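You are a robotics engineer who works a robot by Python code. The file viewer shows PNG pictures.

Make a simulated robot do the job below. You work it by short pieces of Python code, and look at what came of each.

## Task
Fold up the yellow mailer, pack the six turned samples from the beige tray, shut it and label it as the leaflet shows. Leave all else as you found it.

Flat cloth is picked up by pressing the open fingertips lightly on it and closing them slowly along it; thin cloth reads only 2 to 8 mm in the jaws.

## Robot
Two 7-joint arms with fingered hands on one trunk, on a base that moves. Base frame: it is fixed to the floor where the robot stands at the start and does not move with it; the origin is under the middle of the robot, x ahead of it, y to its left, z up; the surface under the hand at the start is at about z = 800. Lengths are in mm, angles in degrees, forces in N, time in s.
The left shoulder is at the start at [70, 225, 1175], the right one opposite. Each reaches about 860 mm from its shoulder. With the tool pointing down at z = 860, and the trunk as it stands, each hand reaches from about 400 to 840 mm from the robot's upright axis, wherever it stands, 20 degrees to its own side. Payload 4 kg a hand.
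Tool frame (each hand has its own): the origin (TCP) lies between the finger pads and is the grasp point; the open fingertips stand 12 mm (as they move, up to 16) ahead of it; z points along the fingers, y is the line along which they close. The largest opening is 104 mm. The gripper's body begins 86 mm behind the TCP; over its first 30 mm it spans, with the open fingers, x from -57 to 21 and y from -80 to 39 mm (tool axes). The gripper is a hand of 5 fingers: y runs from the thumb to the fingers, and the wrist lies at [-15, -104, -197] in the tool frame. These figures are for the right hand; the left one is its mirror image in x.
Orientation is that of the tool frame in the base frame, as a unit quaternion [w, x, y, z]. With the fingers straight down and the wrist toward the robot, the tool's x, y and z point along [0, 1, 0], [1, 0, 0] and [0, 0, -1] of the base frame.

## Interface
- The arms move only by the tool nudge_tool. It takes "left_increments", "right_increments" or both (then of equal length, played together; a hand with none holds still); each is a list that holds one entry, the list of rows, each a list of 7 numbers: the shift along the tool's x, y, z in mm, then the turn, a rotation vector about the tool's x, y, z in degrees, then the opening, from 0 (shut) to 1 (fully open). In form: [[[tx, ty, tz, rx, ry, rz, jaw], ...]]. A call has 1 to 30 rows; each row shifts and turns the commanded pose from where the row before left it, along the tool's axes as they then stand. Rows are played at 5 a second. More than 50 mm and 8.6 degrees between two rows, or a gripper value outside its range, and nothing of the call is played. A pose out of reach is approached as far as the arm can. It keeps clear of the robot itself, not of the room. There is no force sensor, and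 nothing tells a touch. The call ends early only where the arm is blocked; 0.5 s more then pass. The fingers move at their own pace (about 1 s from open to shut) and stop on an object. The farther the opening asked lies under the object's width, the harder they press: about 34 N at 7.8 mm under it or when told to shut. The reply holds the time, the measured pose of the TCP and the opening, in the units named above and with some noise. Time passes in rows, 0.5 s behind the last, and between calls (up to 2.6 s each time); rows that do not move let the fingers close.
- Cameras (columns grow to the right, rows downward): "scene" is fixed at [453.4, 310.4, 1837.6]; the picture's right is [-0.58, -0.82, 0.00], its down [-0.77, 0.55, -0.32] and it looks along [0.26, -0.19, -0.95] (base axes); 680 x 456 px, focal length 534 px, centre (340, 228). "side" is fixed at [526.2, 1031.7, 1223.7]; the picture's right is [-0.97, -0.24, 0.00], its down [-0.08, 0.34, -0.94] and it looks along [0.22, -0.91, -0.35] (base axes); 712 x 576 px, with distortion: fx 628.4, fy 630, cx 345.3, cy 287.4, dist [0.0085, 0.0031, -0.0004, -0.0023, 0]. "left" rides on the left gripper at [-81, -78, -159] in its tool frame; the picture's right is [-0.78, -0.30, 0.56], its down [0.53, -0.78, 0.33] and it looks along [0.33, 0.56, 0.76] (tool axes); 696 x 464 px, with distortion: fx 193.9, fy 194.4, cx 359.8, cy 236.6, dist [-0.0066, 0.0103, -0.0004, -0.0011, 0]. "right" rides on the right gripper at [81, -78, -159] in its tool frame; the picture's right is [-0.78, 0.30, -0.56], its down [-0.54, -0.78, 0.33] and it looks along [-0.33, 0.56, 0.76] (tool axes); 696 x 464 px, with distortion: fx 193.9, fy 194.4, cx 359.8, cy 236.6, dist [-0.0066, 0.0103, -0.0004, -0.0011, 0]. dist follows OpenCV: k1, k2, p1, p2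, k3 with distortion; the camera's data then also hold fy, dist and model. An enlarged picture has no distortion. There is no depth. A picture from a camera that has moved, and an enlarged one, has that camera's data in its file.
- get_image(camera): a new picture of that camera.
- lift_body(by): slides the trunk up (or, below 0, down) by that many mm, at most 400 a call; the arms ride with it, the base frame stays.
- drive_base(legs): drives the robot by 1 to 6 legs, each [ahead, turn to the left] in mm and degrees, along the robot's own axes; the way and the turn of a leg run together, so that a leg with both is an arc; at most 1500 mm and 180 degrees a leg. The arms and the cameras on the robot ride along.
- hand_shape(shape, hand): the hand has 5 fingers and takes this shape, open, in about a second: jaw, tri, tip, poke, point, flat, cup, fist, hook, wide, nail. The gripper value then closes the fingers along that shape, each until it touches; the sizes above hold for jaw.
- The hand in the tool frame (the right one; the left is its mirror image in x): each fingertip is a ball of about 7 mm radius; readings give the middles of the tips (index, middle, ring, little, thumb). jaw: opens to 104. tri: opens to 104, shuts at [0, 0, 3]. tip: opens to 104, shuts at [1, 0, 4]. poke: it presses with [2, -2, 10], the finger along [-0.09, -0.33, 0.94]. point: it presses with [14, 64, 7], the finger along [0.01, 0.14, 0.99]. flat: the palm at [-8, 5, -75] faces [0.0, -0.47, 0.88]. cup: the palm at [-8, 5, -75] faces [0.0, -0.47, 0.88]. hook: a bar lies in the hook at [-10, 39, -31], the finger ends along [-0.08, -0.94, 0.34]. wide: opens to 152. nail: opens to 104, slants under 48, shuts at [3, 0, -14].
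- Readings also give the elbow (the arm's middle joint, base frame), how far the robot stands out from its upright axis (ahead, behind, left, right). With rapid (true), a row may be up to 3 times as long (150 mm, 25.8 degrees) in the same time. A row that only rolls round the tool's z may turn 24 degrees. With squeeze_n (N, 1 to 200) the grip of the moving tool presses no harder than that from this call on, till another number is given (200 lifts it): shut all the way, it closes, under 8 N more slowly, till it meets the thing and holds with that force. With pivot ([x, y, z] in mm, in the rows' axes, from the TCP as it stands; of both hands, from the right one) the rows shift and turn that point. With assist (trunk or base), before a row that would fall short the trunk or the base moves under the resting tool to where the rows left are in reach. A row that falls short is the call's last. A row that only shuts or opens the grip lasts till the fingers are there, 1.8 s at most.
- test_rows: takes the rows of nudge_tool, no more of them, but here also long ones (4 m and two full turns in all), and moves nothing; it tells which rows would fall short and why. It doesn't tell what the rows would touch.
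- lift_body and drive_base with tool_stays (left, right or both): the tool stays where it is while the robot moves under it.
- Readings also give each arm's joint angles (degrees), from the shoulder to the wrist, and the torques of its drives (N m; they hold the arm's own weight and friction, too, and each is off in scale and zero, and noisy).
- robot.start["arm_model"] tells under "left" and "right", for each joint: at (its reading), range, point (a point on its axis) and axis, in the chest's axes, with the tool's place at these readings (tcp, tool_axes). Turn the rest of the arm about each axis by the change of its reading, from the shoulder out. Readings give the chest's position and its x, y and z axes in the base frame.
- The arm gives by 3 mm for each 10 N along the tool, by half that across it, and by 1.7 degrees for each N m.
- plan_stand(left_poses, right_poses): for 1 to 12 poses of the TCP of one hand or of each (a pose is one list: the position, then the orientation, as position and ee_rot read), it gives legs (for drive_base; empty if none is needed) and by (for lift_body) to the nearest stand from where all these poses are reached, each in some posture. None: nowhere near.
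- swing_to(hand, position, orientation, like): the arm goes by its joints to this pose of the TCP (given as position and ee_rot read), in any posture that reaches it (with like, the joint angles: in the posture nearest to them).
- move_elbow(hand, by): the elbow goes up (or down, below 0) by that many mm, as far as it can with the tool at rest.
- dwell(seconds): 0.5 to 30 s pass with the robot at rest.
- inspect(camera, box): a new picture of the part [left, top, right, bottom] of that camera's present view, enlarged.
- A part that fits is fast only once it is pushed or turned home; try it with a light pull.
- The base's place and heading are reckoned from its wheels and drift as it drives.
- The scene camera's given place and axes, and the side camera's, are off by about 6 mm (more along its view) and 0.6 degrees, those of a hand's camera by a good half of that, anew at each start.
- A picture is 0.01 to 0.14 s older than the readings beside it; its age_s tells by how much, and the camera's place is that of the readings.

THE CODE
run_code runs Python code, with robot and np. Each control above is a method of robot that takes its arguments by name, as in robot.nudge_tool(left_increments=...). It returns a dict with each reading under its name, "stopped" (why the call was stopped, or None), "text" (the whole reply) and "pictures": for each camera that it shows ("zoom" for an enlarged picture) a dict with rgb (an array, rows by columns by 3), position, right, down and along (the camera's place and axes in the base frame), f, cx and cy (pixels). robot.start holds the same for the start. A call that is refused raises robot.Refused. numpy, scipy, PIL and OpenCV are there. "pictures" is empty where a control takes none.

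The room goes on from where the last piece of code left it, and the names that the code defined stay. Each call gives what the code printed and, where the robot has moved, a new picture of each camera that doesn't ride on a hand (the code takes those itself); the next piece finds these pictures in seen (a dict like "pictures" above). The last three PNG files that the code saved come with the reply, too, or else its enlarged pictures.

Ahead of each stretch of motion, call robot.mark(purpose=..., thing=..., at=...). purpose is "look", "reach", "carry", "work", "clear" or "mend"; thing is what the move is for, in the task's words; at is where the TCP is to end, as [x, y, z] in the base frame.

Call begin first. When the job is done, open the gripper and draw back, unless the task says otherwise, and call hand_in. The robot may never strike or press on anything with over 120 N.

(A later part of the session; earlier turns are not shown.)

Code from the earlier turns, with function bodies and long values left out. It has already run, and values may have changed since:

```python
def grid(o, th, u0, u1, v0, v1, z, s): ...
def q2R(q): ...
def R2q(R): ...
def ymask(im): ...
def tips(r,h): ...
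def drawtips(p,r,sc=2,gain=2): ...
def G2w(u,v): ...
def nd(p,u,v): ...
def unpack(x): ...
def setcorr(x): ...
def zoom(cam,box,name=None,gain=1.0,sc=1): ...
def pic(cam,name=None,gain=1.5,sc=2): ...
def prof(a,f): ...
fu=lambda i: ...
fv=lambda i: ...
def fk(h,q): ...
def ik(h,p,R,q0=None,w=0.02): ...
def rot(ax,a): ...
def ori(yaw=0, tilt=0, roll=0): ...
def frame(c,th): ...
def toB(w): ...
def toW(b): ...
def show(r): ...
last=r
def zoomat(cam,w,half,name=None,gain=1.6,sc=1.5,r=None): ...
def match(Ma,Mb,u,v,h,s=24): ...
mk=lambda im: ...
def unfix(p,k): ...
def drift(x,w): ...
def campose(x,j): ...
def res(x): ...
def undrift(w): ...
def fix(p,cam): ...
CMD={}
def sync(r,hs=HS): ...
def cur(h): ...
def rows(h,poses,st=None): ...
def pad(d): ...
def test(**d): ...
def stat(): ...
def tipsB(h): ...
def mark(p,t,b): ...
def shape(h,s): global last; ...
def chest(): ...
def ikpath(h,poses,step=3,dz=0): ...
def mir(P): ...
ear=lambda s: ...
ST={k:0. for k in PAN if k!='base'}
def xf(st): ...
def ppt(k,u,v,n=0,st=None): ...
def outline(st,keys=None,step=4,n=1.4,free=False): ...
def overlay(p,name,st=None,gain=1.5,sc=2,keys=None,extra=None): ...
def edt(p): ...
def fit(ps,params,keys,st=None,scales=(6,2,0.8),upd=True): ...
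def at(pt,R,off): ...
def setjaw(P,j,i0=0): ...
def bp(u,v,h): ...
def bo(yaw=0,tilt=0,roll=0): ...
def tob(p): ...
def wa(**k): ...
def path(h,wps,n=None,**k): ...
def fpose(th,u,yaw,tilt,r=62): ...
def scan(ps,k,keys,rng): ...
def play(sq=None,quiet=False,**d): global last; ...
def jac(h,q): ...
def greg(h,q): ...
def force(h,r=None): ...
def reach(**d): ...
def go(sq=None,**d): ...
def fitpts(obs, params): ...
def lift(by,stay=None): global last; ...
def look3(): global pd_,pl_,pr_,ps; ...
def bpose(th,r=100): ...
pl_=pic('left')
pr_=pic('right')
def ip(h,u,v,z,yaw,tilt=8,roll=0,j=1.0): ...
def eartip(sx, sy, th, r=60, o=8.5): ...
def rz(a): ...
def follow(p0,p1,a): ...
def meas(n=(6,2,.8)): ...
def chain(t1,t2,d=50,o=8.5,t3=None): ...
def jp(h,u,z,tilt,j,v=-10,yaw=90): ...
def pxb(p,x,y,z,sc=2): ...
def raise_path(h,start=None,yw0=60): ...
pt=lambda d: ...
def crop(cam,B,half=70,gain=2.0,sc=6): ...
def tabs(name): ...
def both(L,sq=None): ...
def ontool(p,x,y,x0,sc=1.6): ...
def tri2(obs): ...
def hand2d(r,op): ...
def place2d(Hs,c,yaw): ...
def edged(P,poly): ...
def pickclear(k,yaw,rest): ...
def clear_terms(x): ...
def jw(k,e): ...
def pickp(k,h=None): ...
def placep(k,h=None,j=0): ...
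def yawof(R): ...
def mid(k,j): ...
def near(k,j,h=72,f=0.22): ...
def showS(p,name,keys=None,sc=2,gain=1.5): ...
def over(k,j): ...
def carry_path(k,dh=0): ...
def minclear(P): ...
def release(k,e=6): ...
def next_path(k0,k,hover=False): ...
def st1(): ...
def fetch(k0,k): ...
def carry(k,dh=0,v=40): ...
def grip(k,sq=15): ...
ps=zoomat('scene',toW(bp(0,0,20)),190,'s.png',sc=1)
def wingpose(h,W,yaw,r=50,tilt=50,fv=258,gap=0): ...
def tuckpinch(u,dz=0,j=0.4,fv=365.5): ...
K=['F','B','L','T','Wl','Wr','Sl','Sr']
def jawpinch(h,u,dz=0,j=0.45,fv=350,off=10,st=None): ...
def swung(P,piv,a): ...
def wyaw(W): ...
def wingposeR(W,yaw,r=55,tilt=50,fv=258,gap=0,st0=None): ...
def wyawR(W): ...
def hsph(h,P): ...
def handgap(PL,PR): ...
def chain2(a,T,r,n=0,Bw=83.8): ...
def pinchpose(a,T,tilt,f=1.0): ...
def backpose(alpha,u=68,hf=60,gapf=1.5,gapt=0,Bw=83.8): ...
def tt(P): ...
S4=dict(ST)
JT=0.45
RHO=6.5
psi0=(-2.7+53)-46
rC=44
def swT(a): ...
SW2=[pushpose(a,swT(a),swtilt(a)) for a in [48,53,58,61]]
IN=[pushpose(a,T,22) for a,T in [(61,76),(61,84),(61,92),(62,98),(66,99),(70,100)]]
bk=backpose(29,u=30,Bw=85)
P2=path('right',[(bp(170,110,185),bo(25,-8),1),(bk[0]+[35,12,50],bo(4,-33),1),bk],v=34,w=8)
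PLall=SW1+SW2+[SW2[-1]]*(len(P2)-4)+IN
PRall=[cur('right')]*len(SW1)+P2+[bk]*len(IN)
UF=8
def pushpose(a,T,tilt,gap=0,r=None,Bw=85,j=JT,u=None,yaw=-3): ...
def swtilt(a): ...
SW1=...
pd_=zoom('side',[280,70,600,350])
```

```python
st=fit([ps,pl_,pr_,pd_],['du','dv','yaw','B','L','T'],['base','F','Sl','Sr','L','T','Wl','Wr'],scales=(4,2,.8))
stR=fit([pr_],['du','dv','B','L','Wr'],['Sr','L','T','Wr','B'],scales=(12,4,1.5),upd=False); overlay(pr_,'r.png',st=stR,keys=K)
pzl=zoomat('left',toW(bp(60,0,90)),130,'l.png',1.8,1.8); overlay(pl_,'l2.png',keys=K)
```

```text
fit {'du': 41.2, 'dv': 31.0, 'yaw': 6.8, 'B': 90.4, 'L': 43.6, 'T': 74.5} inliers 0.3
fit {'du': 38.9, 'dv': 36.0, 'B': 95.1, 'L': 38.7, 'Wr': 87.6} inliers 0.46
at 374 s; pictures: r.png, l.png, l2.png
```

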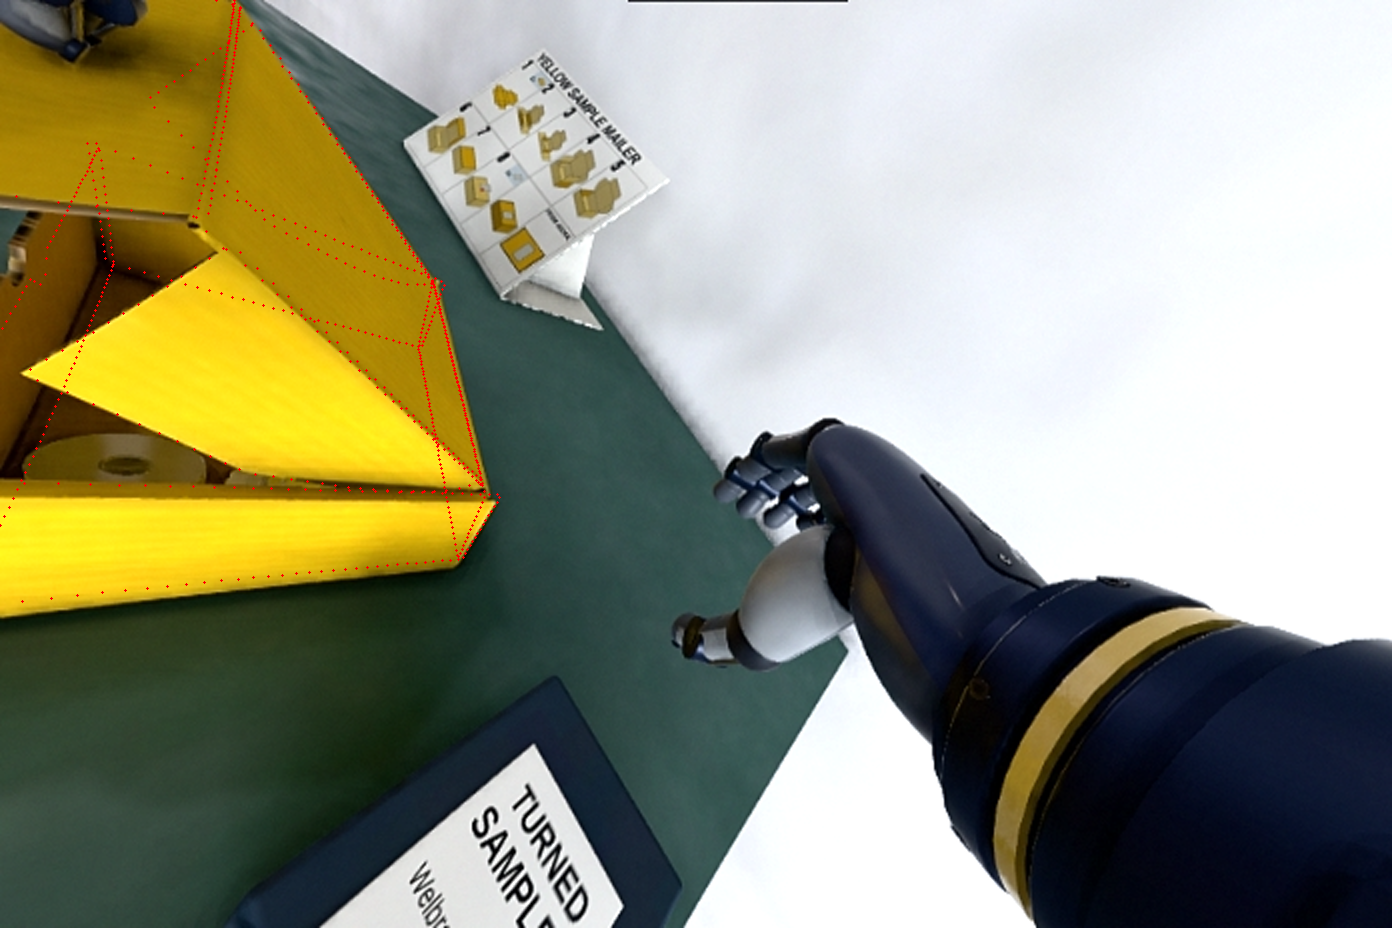

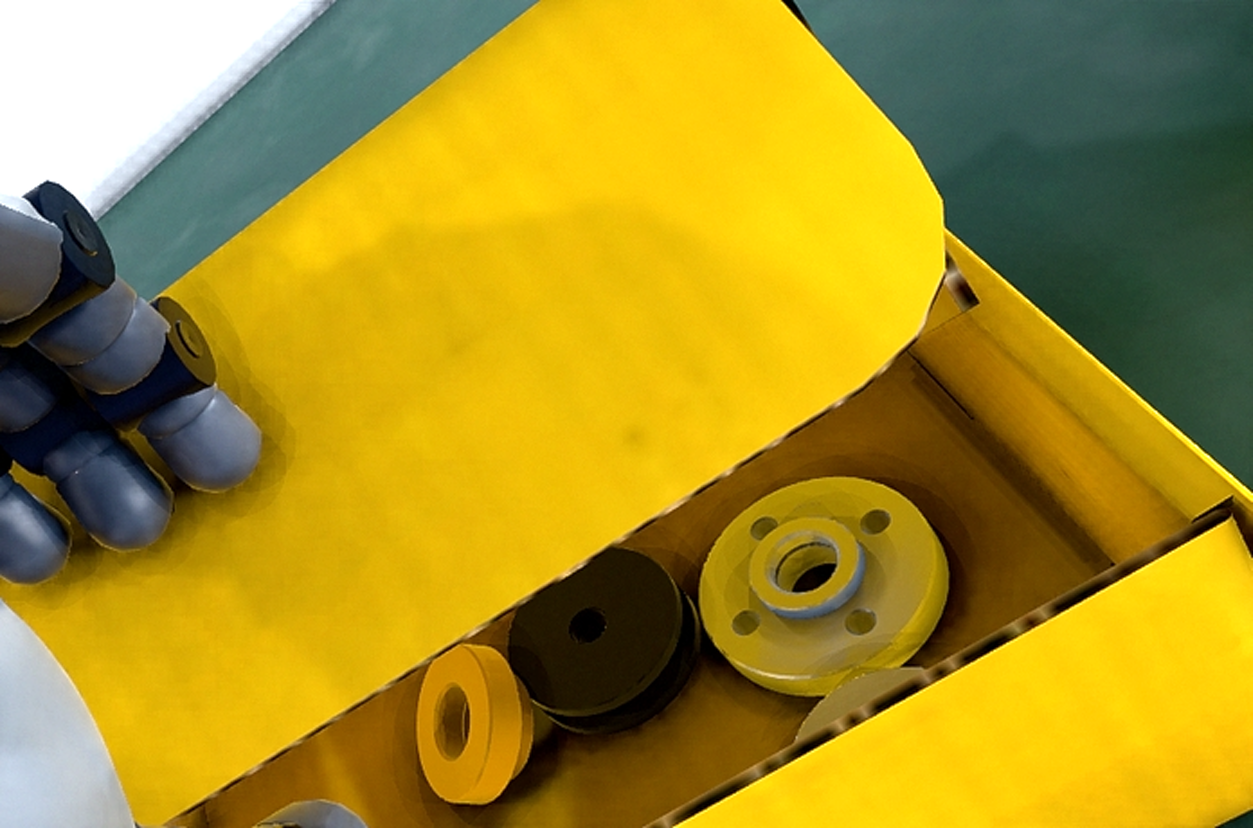

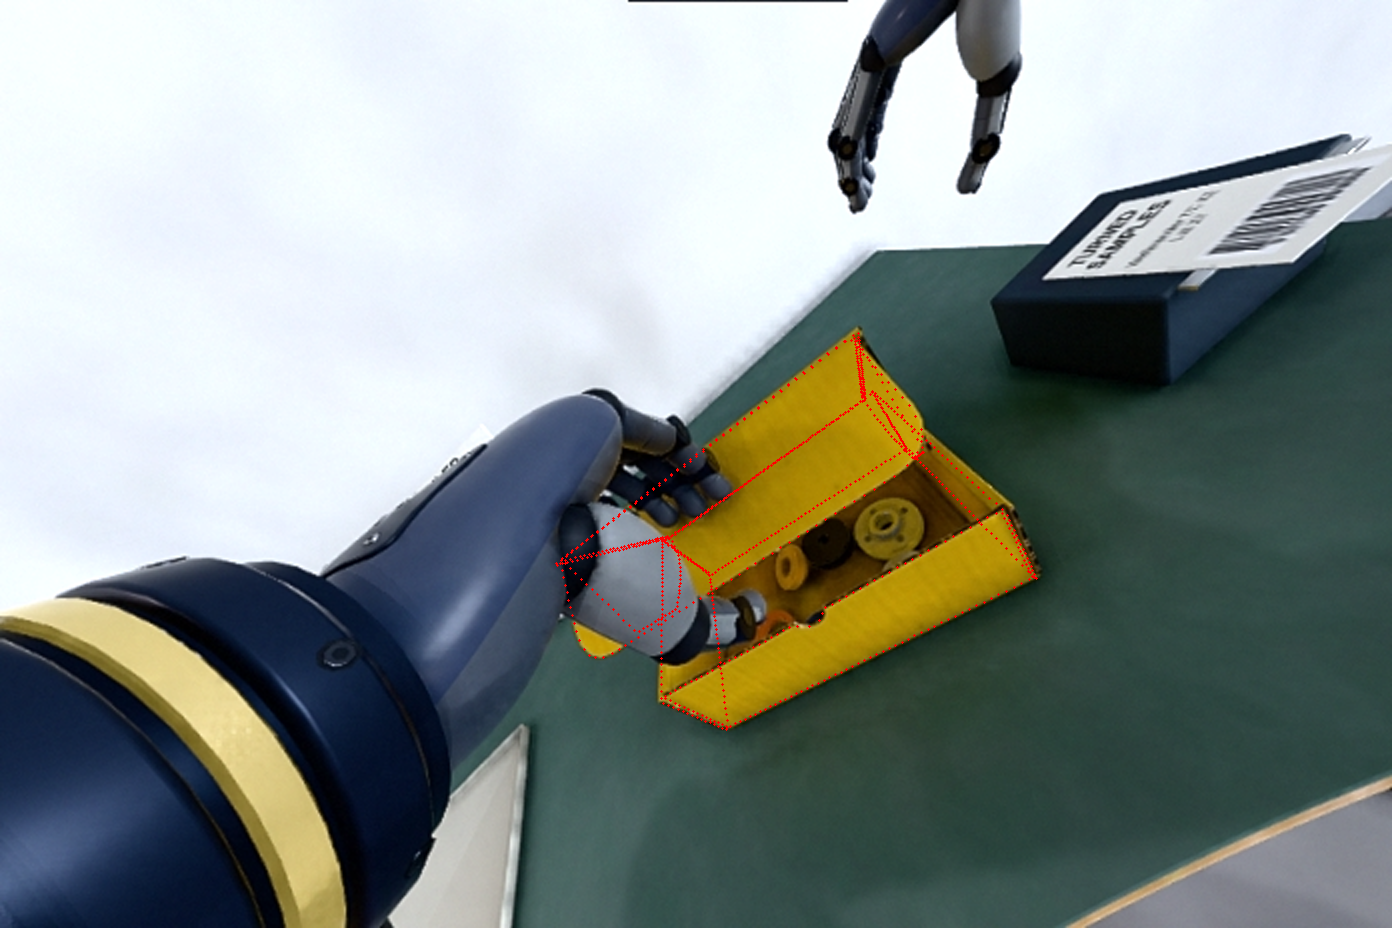

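```python
def syncp(h):
    CMD[h][0]=np.array(last[h+'_position'],float)
syncp('left'); syncp('right')
def state_r():
    t=tob(tipsB('left'))[:2].mean(0); a=ST['B']+ST['L']-90; C=chain2(a,ST['T'],0,0,ST['B']); th=np.radians(a+ST['T']); d=t[1:]-C
    r=d@[-np.sin(th),np.cos(th)]; n=d@[np.cos(th),np.sin(th)]; print('a',round(a,1),'T',round(ST['T'],1),'finger',np.round(t,1),'r',round(r,1),'n',round(n,1),'tuck tip',np.round(chain2(a,ST['T'],73,0,ST['B']),1)); return a,r,n
a0,rC,n0=state_r(); psi0=a0+ST['T']-22
YF=29
def pushpose(a,T,tilt,gap=0,r=None,Bw=90.4,yaw=-3):
    psi=a+T-tilt; rr=(rC-RHO*np.radians(psi-psi0)) if r is None else r
    x=chain2(a,T,rr,n0+gap,Bw); R=bo(yaw,tilt)
    return (at(bp(UL,x[0],x[1]),R,[3,YF,4.5]),R,JT)
UL=tob(tipsB('left'))[:2,0].mean()
print(np.round(tob(cur('left')[0]),1),np.round(tob(pushpose(a0,ST['T'],22)[0]),1))
SW2=[pushpose(a,T,tl,yaw=y) for a,T,tl,y in [(47,74,21,-3.5),(52,73,20,-4),(57,73,19,-4.5),(60,73,18,-5)]]
IN=[pushpose(a,T,18,yaw=-5) for a,T in [(60,82),(60,92),(60,100),(61,105),(66,105),(70,105),(73,104)]]
bk=backpose(30,u=-8,Bw=90.4,gapf=3,gapt=3)
P2=path('right',[(bp(165,115,190),bo(25,-8),1),(bk[0]+rz(ST['yaw'])@[38,22,48],bo(4,-34),1),(bk[0]+rz(ST['yaw'])@[2,9,10],bk[1],1)],v=36,w=8)+[bk]
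print(len(P2),np.round([tob(p[0]) for p in P2]).astype(int).tolist())
print('thumb',np.round([tob(p[0]+p[1]@[0,-60,2]) for p in P2]).astype(int).tolist())
PLall=SW2+[SW2[-1]]*(len(P2)-4)+IN; PRall=P2+[bk]*len(IN)
print(handgap(PLall,PRall)); print(reach(left=PLall,right=PRall))
```

```text
a 44.0 T 74.5 finger [  7.4 -65.1 186. ] r 35.2 n 9.4 tuck tip [-93.9 159.7]
[  8.6 -93.8 179.4] [  8.9 -93.8 179.3]
13 [[235, 135, 182], [227, 133, 186], [214, 129, 189], [198, 125, 190], [180, 119, 190], [161, 114, 190], [133, 105, 186], [98, 94, 176], [61, 83, 164], [30, 72, 149], [5, 64, 126], [-6, 59, 111], [-8, 50, 101]]
thumb [[277, 99, 158], [266, 91, 168], [251, 83, 177], [232, 75, 184], [209, 67, 191], [185, 59, 198], [152, 50, 200], [112, 40, 197], [70, 29, 190], [33, 22, 181], [6, 15, 161], [-6, 12, 148], [-8, 3, 138]]
[240, 233, 219, 204, 189, 180, 176, 170, 146, 131, 121, 119, 112, 108, 103, 99, 97, 101, 103, 106]
True
at 374 s; pictures: scene, side
```

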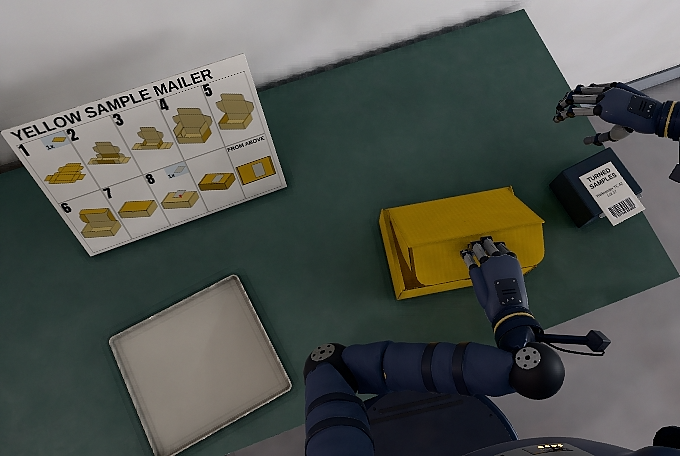

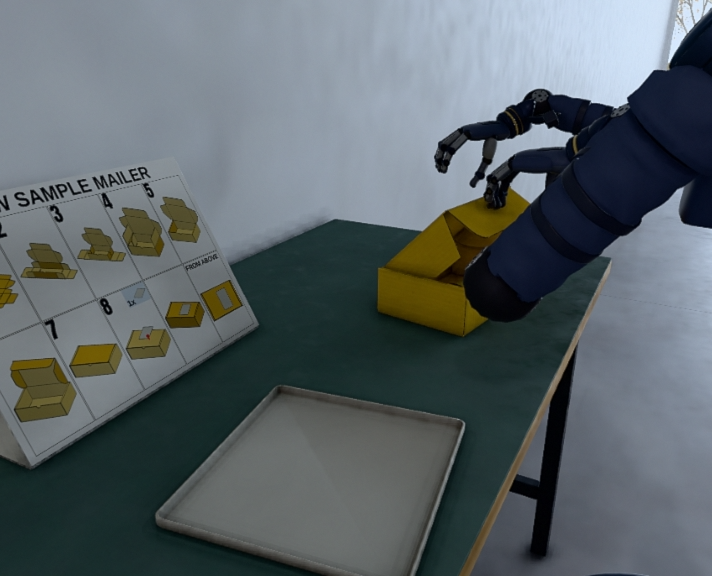

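```python
go(left=SW2,right=P2)
look3(); pd_=zoom('side',[330,150,600,370]); ST.update(L=60,T=73)
st=fit([ps,pl_,pr_,pd_],['du','dv','yaw','B','L','T'],['base','F','Sl','Sr','L','T','Wl'],scales=(5,2,.8))
state_r(); print(np.round(tob(tipsB('right')),1))
overlay(ps,'s.png',keys=K); overlay(pr_,'r.png',keys=K); overlay(pl_,'l.png',keys=K)
```

```text
t 377.3 chest z 1216.7
left [ 62.  -83.2 138.9] err [-0.8  0.9 -0.1] rot [ 0.1  0.4 -0.1] w 48.0 q [  34    3  -81  126  -21 -113   66] elb [-222. -232.  146.]
   tips [[-5.8, 32.5, 2.3], [11.0, 29.6, 4.1], [26.7, 30.9, -0.4], [43.1, 33.3, -12.0], [-0.3, -30.5, 3.5]]
right [ 27.7  77.6 103.2] err [ 0.4 -2.5  2.2] rot [0.2 0.3 0.3] w 96.8 q [  61   15  -58   74   58 -104   48] elb [276. -62. 269.]
   tips [[5.1, 57.1, 2.7], [-11.9, 59.3, 4.0], [-26.6, 58.8, 0.1], [-42.9, 56.9, -19.3], [-0.1, -58.7, 0.5]]
fit {'du': 43.8, 'dv': 29.7, 'yaw': 6.7, 'B': 90.0, 'L': 59.4, 'T': 68.2} inliers 0.26
a 59.4 T 68.2 finger [  5.  -83.7 145.5] r 31.4 n 5.0 tuck tip [-113.6  116.2]
[[-16.   91.2  64.3]
 [  1.   92.2  61.8]
 [ 15.7  94.4  65. ]
 [ 31.9 105.6  81. ]
 [ -9.8   4.2 140.7]]
at 379 s; pictures: scene, side, s.png, r.png, l.png
```

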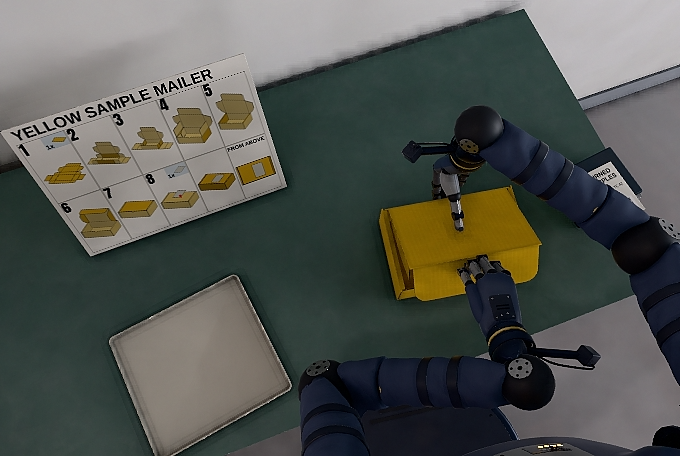

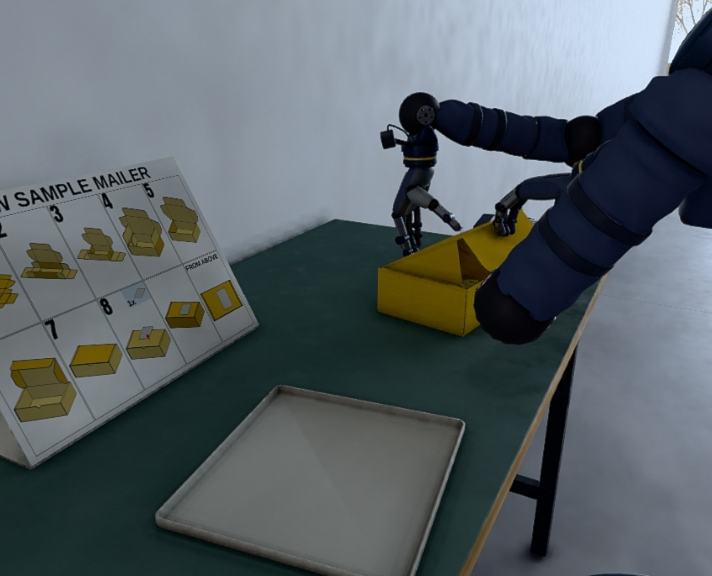

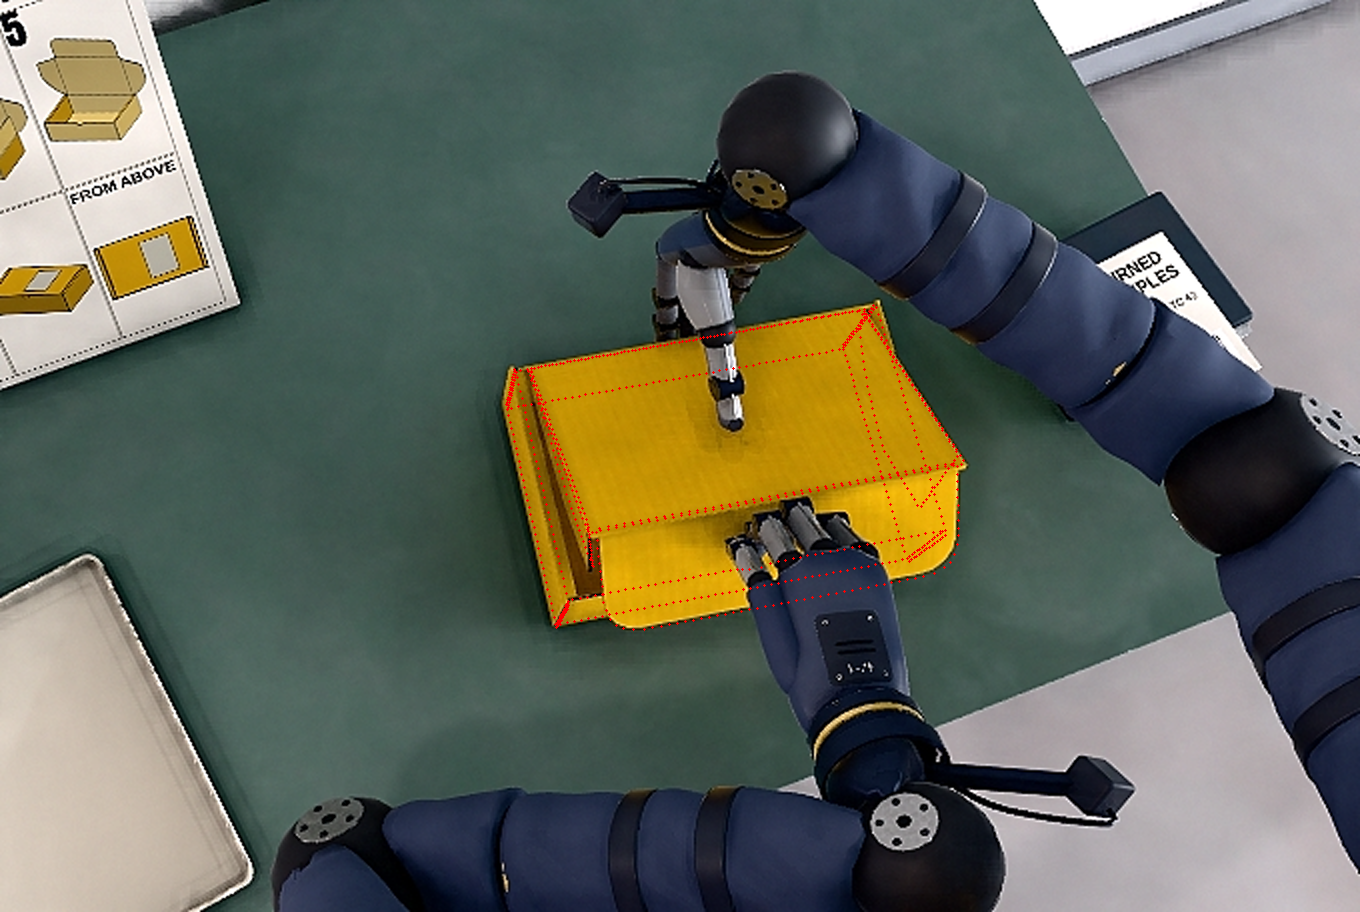

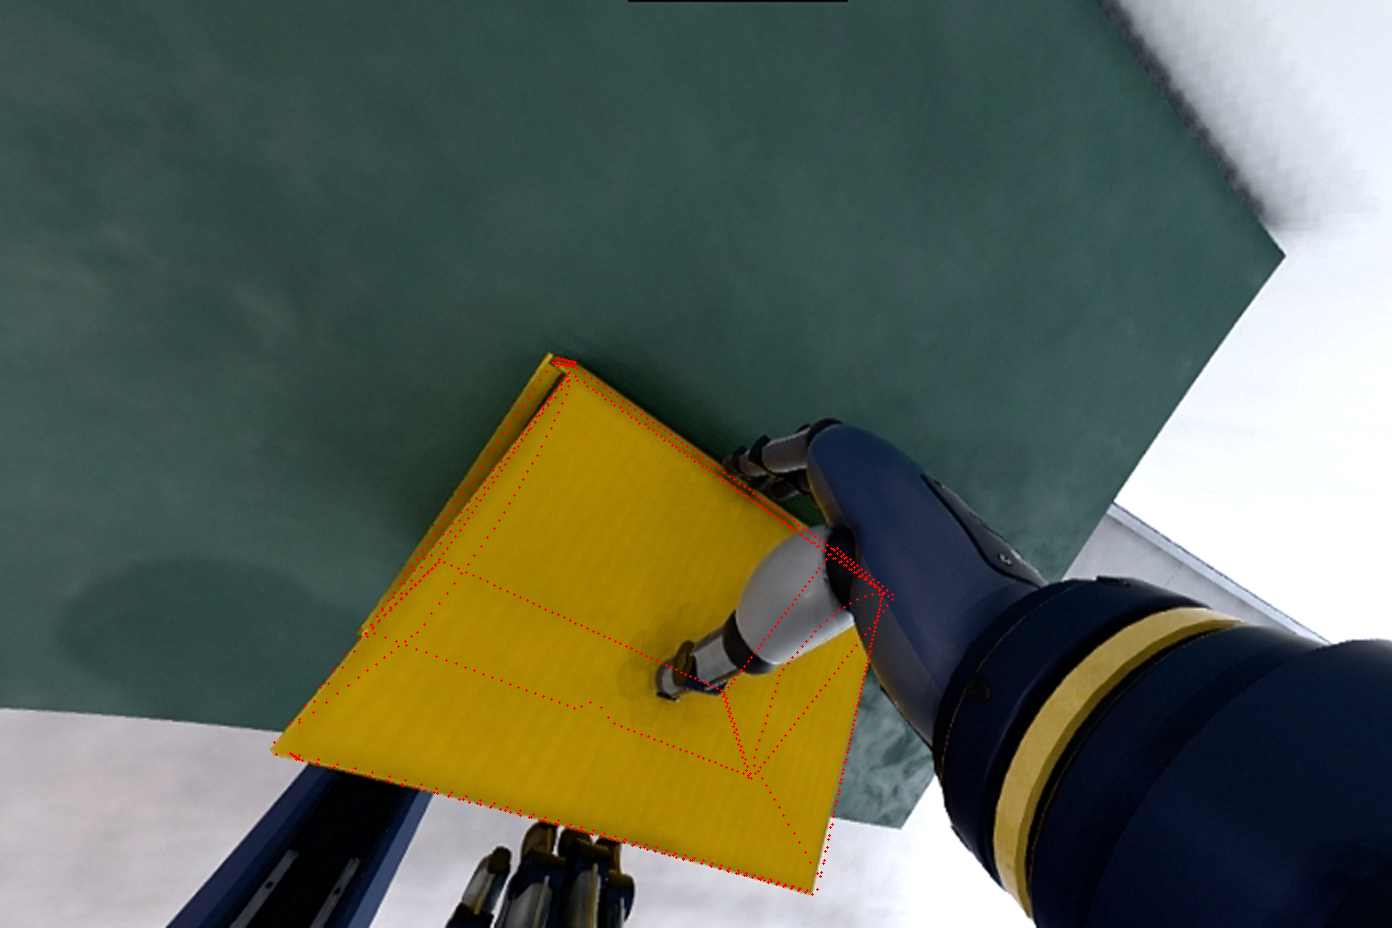

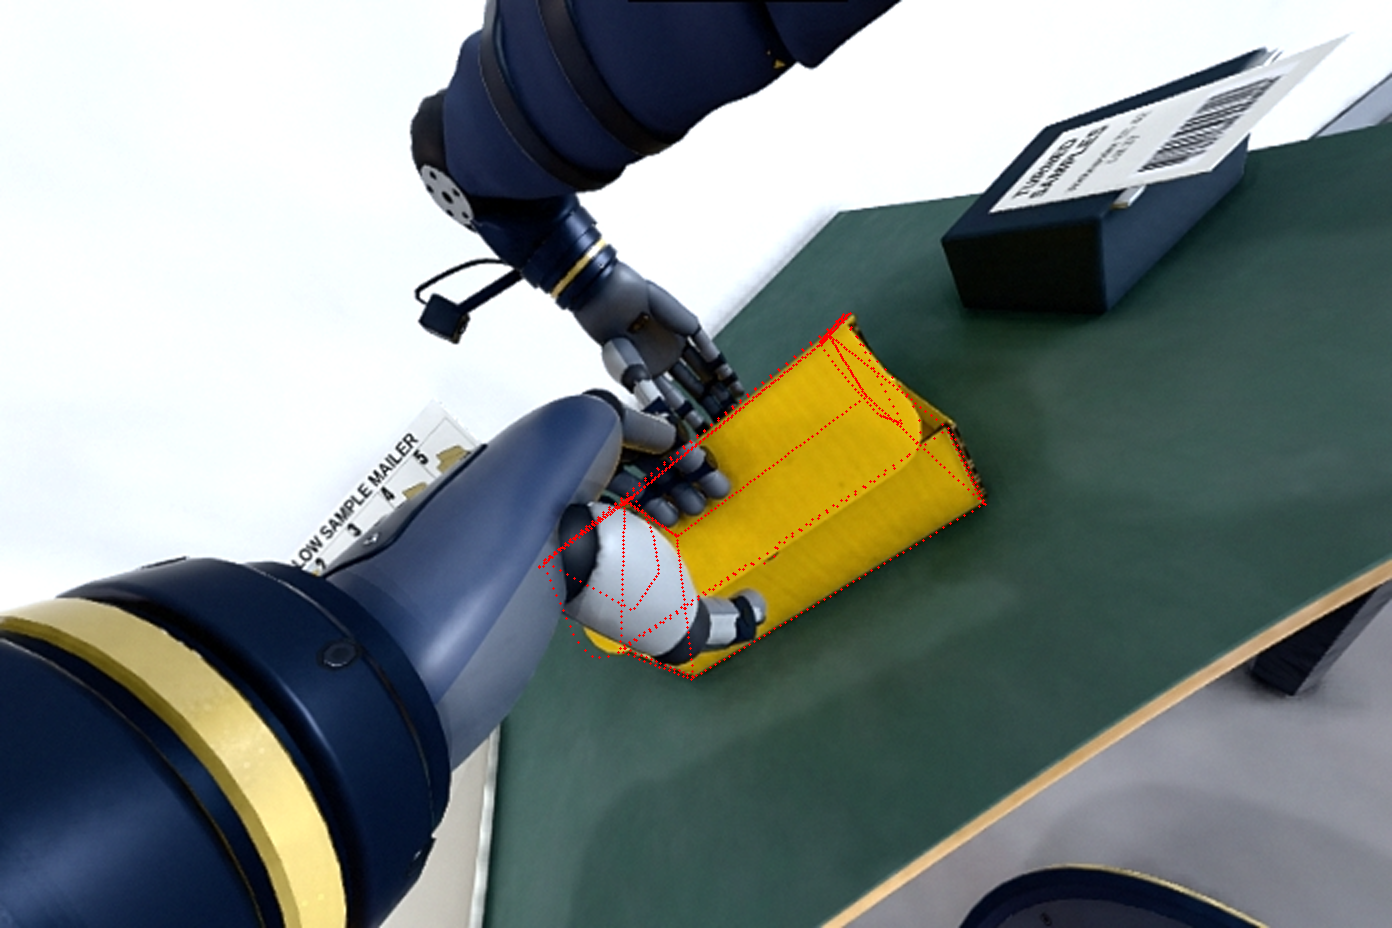

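```python
ST.update(du=43,dv=30,T=70,L=59.7,B=90); syncp('left')
a0,rC,n0=state_r(); psi0=a0+ST['T']-18; YF=31; UL=5
print(np.round(tob(cur('left')[0]),1),np.round(tob(pushpose(a0,ST['T'],18,yaw=-5,Bw=90)[0]),1))
IN=[pushpose(a,T,tl,yaw=y,Bw=90) for a,T,tl,y in [(60,76,20,-5),(60,85,22,-5.5),(60,94,24,-6),(60,101,26,-6),(60,104,26,-6)]]
IN2=[pushpose(a,T,26,yaw=-6,Bw=90) for a,T in [(66,106),(73,105)]]
print(reach(left=IN+IN2))
go(left=IN)
look3(); pd_=zoom('side',[330,150,600,370]); ST.update(T=100)
st=fit([ps,pl_,pr_,pd_],['du','dv','yaw','B','L'],['base','F','Sl','Sr','L','Wl'],scales=(5,2,.8))
scan([ps,pl_,pd_],'T',['T'],np.arange(80,120,1.))
state_r(); print(np.round(tob(tipsB('right')),1))
overlay(ps,'s.png',keys=K); pz=zoomat('left',toW(bp(90,-75,90)),70); overlay(pz,'l.png',keys=K,sc=1.6,gain=1.2); overlay(pd_,'d.png',keys=K,sc=1.4)
```

```text
a 59.7 T 70 finger [  5.8 -84.1 145.5] r 30.8 n 6.6 tuck tip [-112.3  113.5]
[   5.7 -114.7  138.9] [   5.3 -115.1  140.2]
True
t 382.5 chest z 1217.2
left [ 61.3 -68.8 126.6] err [1.8 0.5 1.7] rot [ 0.1  0.1 -0.2] w 46.0 q [  35    7  -87  124  -28 -106   71] elb [-243. -233.  147.]
   tips [[-6.4, 29.5, 3.4], [10.3, 29.2, 2.6], [26.7, 30.9, -0.4], [43.1, 33.3, -12.0], [-0.3, -30.5, 3.5]]
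right [ 27.9  79.7 103.9] err [ 0.6 -0.4  2.9] rot [0.7 0.4 0.4] w 97.7 q [  61   15  -58   74   58 -103   48] elb [278. -61. 268.]
   tips [[6.2, 60.0, 1.1], [-11.8, 60.9, 3.3], [-27.5, 59.4, 0.2], [-42.9, 56.9, -19.3], [-0.5, -60.4, 0.3]]
fit {'du': 42.0, 'dv': 38.4, 'yaw': 7.0, 'B': 89.8, 'L': 68.4} inliers 0.24
scan T 119.0 0.78 median 0.37
a 68.1 T 119.0 finger [  7.4 -81.  136.8] r 0.3 n 15.0 tuck tip [-57.1  66.6]
[[-15.4  88.1  64.7]
 [  2.6  87.4  62.3]
 [ 18.3  88.3  65.6]
 [ 33.7  98.9  82.1]
 [ -8.1  -3.9 142.3]]
at 386 s; pictures: scene, side, s.png, l.png, d.png
```

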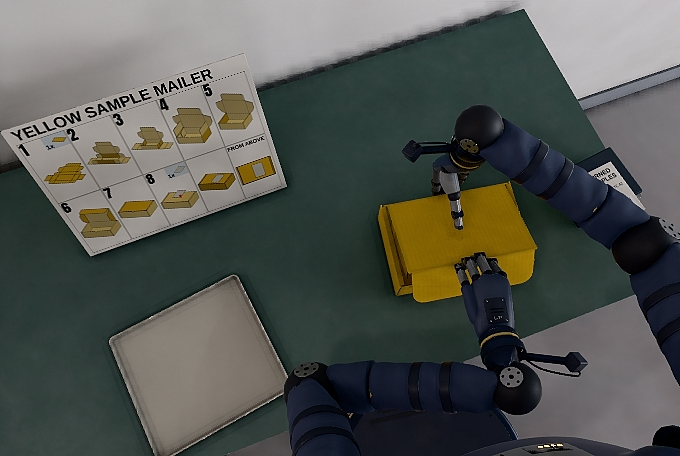

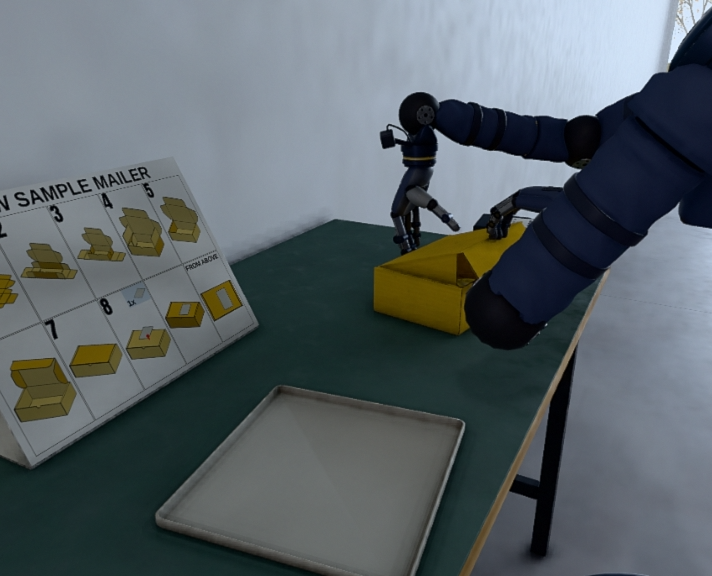

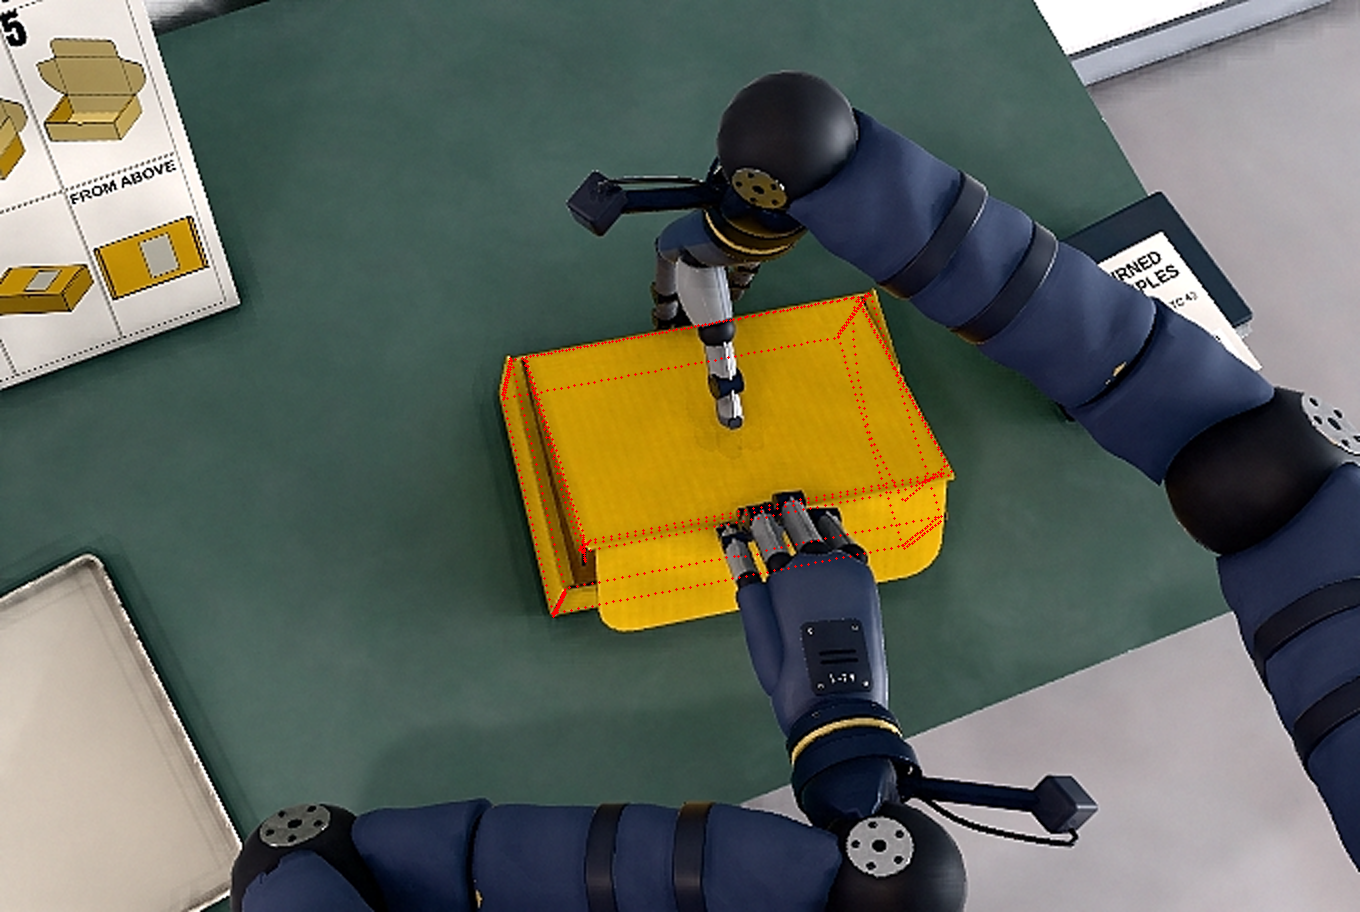

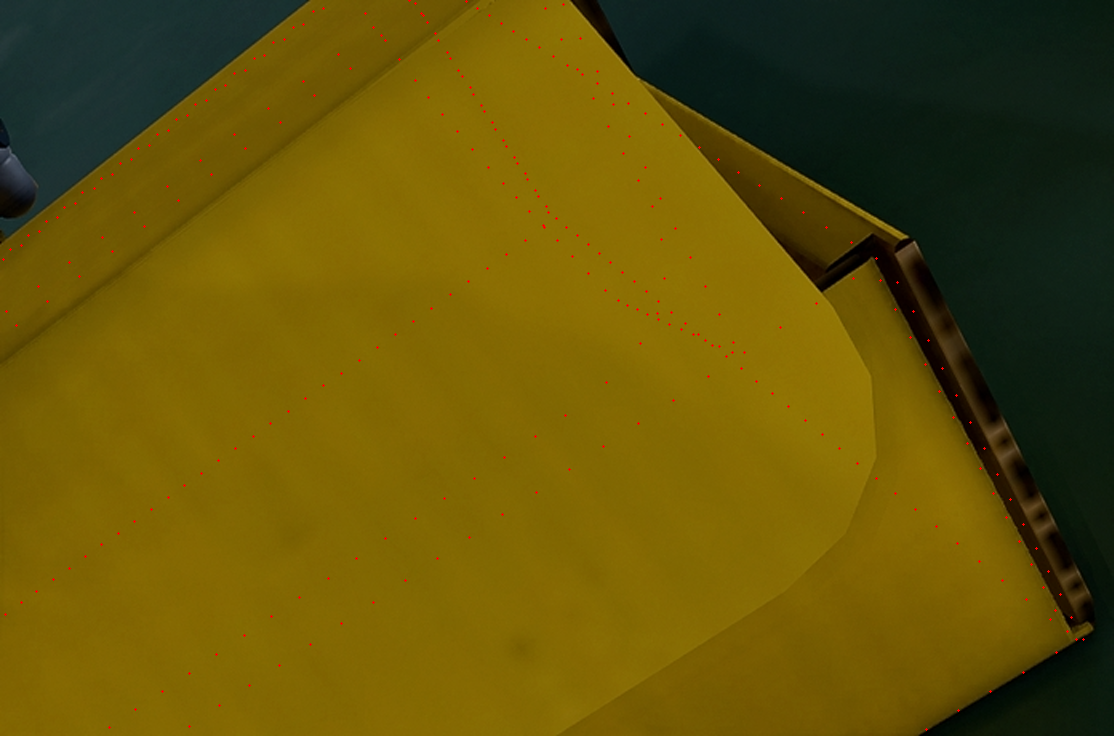

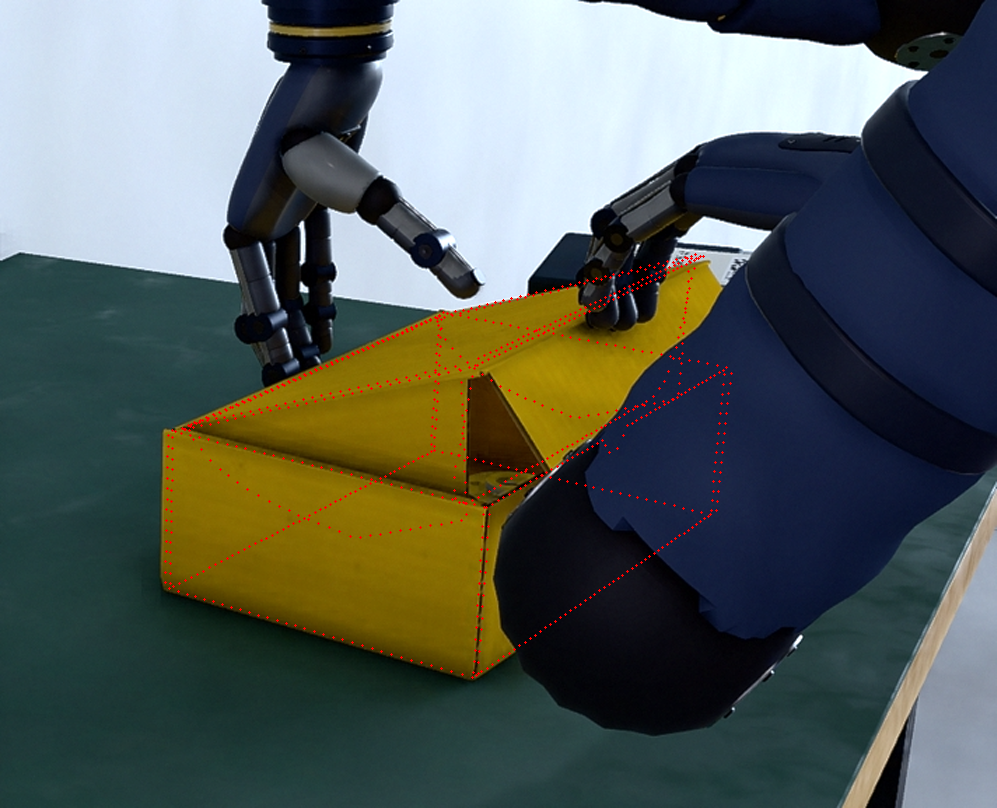

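```python
ST['T']=60; scan([ps,pl_,pd_],'T',['T'],np.arange(45,90,1.)); state_r()
def simpush(Pf,rho=0.87,mu=0.0,amin=58.6,amax0=68,T0=54,g=0.13):
    out=[]; aR=amax0-45; TR_=T0; a=amin
    for p in Pf:
        def TT(a):
            d=np.array(p)-chain2(a,0,0,0,90); D=np.linalg.norm(d); r=np.sqrt(max(D*D-7.9**2,1)); return np.degrees(np.arctan2(-d[0],d[1]))%360+np.degrees(np.arcsin(min(7.9/D,1)))-a,r
        def bal(a):
            T,r=TT(a); mt=rho*np.clip((T-TR_)/45,0,1); return mt*(1+160*np.cos(np.radians(T))/r)-(min((a-aR)/45,1)-g), mt*160*mu/r
        for it in range(400):
            b,f=bal(a)
            if b>f and a<85: a+=0.1
            elif b<-f and a>amin: a-=0.1
            else: break
        T,r=TT(a); aR=max(aR,a-45); TR_=max(TR_,T-45); out.append((round(a),round(T),round(r),np.round(chain2(a,T,73,0,90)).astype(int).tolist()))
    return out
for rr in (60,65):
    Pf=[chain2(60,T,rr,7.9,90) for T in (56,64,72,80,88,96,102,107)]
    print(rr,np.round(Pf).astype(int).tolist())
    for rho,mu,dv in [(0.87,0,0),(1.0,0,0),(1.2,0,0),(1.2,0.1,0),(1.0,0.1,-4)]: print('  ',rho,mu,dv,simpush([p+[dv,0] for p in Pf],rho,mu))
```

```text
scan T 68.0 1.03 median 0.36
a 68.1 T 68.0 finger [  7.4 -81.  136.8] r 11.9 n 9.2 tuck tip [-116.7   86.4]
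60 [[-114, 140], [-111, 132], [-106, 125], [-101, 119], [-95, 113], [-88, 108], [-83, 105], [-78, 103]]
   0.87 0 0 [(59, 59, 63, [-119, 129]), (59, 67, 63, [-114, 120]), (59, 74, 64, [-108, 113]), (62, 77, 55, [-107, 100]), (65, 82, 47, [-103, 86]), (59, 97, 64, [-85, 96]), (59, 103, 64, [-78, 94]), (59, 107, 64, [-72, 92])]
   1.0 0 0 [(59, 59, 63, [-119, 129]), (59, 67, 63, [-114, 120]), (61, 71, 58, [-113, 109]), (65, 71, 47, [-113, 94]), (72, 66, 28, [-119, 74]), (79, 58, 11, [-125, 57]), (60, 102, 61, [-79, 90]), (59, 107, 64, [-72, 92])]
   1.2 0 0 [(59, 59, 63, [-119, 129]), (59, 67, 63, [-114, 120]), (63, 67, 54, [-116, 107]), (67, 67, 42, [-118, 91]), (73, 63, 26, [-122, 74]), (79, 58, 11, [-125, 57]), (63, 101, 53, [-81, 83]), (59, 107, 64, [-72, 92])]
   1.2 0.1 0 [(59, 59, 63, [-119, 129]), (59, 67, 63, [-114, 120]), (61, 70, 57, [-113, 109]), (65, 71, 47, [-114, 94]), (72, 66, 28, [-119, 74]), (72, 84, 26, [-100, 62]), (72, 98, 25, [-83, 56]), (60, 107, 61, [-73, 89])]
   1.0 0.1 -4 [(59, 58, 67, [-120, 130]), (59, 65, 67, [-115, 122]), (59, 72, 67, [-110, 115]), (59, 78, 65, [-105, 107]), (59, 86, 64, [-98, 101]), (59, 93, 64, [-89, 96]), (59, 99, 64, [-83, 93]), (59, 104, 65, [-76, 93])]
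65 [[-118, 138], [-115, 130], [-110, 122], [-104, 115], [-98, 108], [-90, 103], [-84, 100], [-79, 98]]
   0.87 0 0 [(59, 59, 68, [-119, 129]), (59, 67, 68, [-114, 120]), (59, 74, 69, [-108, 113]), (61, 79, 62, [-105, 101]), (62, 86, 59, [-98, 93]), (59, 97, 69, [-85, 96]), (59, 103, 69, [-78, 94]), (59, 107, 69, [-72, 92])]
   1.0 0 0 [(59, 59, 68, [-119, 129]), (59, 67, 68, [-114, 120]), (60, 72, 64, [-111, 110]), (64, 73, 53, [-112, 95]), (72, 68, 33, [-117, 73]), (80, 59, 14, [-123, 53]), (62, 101, 59, [-81, 84]), (59, 107, 69, [-72, 92])]
   1.2 0 0 [(59, 59, 68, [-119, 129]), (59, 67, 68, [-114, 120]), (62, 68, 59, [-115, 107]), (67, 68, 47, [-117, 91]), (73, 64, 30, [-121, 72]), (80, 58, 13, [-125, 54]), (66, 99, 48, [-83, 73]), (59, 107, 69, [-72, 92])]
   1.2 0.1 0 [(59, 59, 68, [-119, 129]), (59, 67, 68, [-114, 120]), (61, 71, 63, [-112, 109]), (65, 72, 53, [-112, 95]), (72, 68, 34, [-117, 73]), (72, 84, 32, [-100, 62]), (72, 96, 31, [-85, 58]), (61, 107, 63, [-73, 86])]
   1.0 0.1 -4 [(59, 58, 72, [-120, 130]), (59, 65, 72, [-115, 122]), (59, 72, 72, [-110, 115]), (59, 79, 71, [-104, 108]), (59, 86, 70, [-97, 102]), (59, 94, 70, [-89, 97]), (59, 99, 70, [-82, 94]), (59, 104, 70, [-76, 92])]
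at 386 s; pictures: none, as the robot has not moved
```

```python
syncp('left'); syncp('right'); U0=3
def fpos(v,h,tilt,j,yaw=0,u=U0):
    R=bo(yaw,tilt); return (at(bp(u,v,h),R,[0,7+52*j,3.5]),R,j)
def lid_n(p,a): 
    al=np.radians(90-a); return (p[0]-82)*np.sin(al)+(p[1]-79.4)*np.cos(al)
def thumbpose(a,T,r,gap=0,fg=1.5,dv=0):
    x=chain2(a,T,r,1.4+7+gap,90)+[dv,0]; ts=np.arange(-20,30,0.1)
    F=[x+119*np.array([np.cos(np.radians(t)),np.sin(np.radians(t))]) for t in ts]
    t=ts[np.argmin([abs(lid_n(f-[dv,0],a)-10-fg) for f in F])]; R=bo(0,t+0.7)
    return (at(bp(U0,x[0],x[1]),R,[0,-59.5,2]),R,1.0)
th0=thumbpose(59,55,54,gap=2)
TRN=[fpos(-78,142,22,0.45,-5),fpos(-72,148,16,0.5,-4),fpos(-60,150,9,0.62,-2),fpos(-42,149,2,0.8,-1),fpos(-24,148,-3,0.97),fpos(-6,143,-6,1),fpos(6,136,-7,1),th0]
def show_(P):
    for p,R,j in P: print(np.round(tob(p)).astype(int),'tilt',round(float(np.degrees(np.arcsin(R[2,1]))),1),'thumb',np.round(tob(p+R@[0,-7.5-52*j,2]),0)[1:],'fing',np.round(tob(p+R@[0,7+52*j,3.5]),0)[1:])
show_([cur('left')]+TRN)
PU=[thumbpose(59,T,54-7.2*np.radians(T-55)*0.8) for T in (60,68,77,86,95,102,106)]; print(); show_(PU)
RB=[(bp(U0-6,62,108),bo(0,-37),0.5),(bp(U0-2,88,106),bo(0,-35),0.0),(bp(U0,102,100),bo(0,-33),0.0),(bp(U0,105,94),bo(0,-32),0.0),(bp(U0,105,86),bo(0,-32),0.0),(bp(U0,104,72),bo(0,-32),0.0),(bp(U0,101,58),bo(0,-32),0.0),(bp(U0,96,52),bo(0,-32),0.0)]
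print(np.round(tob(cur('right')[0]),1)); print(handgap(TRN+PU,RB)); print(reach(left=TRN+PU,right=RB)); ikpath('left',TRN+PU,4)
```

```text
[   6 -109  127] tilt 26.0 thumb [-135.  111.] fing [-80. 137.]
[   0 -107  134] tilt 22.0 thumb [-135.  120.] fing [-78. 142.]
[   1 -105  142] tilt 16.0 thumb [-136.  131.] fing [-72. 148.]
[  2 -99 147] tilt 9.0 thumb [-138.  139.] fing [-60. 150.]
[  2 -91 151] tilt 2.0 thumb [-140.  147.] fing [-42. 149.]
[  3 -81 155] tilt -3.0 thumb [-139.  156.] fing [-24. 148.]
[  3 -64 153] tilt -6.0 thumb [-124.  157.] fing [ -6. 143.]
[  3 -52 147] tilt -7.0 thumb [-111.  152.] fing [  6. 136.]
[  3 -49 146] tilt -5.6 thumb [-109.  149.] fing [  9. 136.]

[  3 -46 142] tilt -3.5 thumb [-106.  143.] fing [ 12. 134.]
[  3 -43 137] tilt -1.6 thumb [-102.  137.] fing [ 16. 132.]
[  3 -38 132] tilt 0.0 thumb [-97. 130.] fing [ 21. 129.]
[  3 -32 128] tilt 0.9 thumb [-91. 125.] fing [ 27. 125.]
[  3 -25 124] tilt 1.1 thumb [-85. 121.] fing [ 34. 121.]
[  3 -20 121] tilt 0.8 thumb [-79. 118.] fing [ 39. 118.]
[  3 -16 119] tilt 0.4 thumb [-76. 117.] fing [ 43. 116.]
[ -8.9  42.7 103.9]
[113, 130, 132, 122, 111, 94, 76, 69, 71, 71, 70, 64, 56, 50, 46]
NOT IN REACH ["left hand would fall short: row 5 (row 5: the arm would meet the robot's body; short by 10.0 mm and 5.0 degrees; another posture of the arm reaches the last pose; with assist the robot looks for a place from which the rows are in reach)"]
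False
0 [  35    6  -83  125  -23 -109   69] 0.0 elb [-237. -229.  150.]
4 [  18  -19  -46  115  -27 -114   31] 0.0 elb [ -88. -296.  130.]
8 [  20  -19  -42  109  -24 -109   31] 0.0 elb [ -92. -282.  135.]
12 [  20  -16  -43  107  -24 -102   34] 0.0 elb [-109. -284.  128.]
14 [  21  -16  -42  105  -22 -101   34] 0.0 elb [-110. -279.  130.]
at 388 s; pictures: scene, side
```

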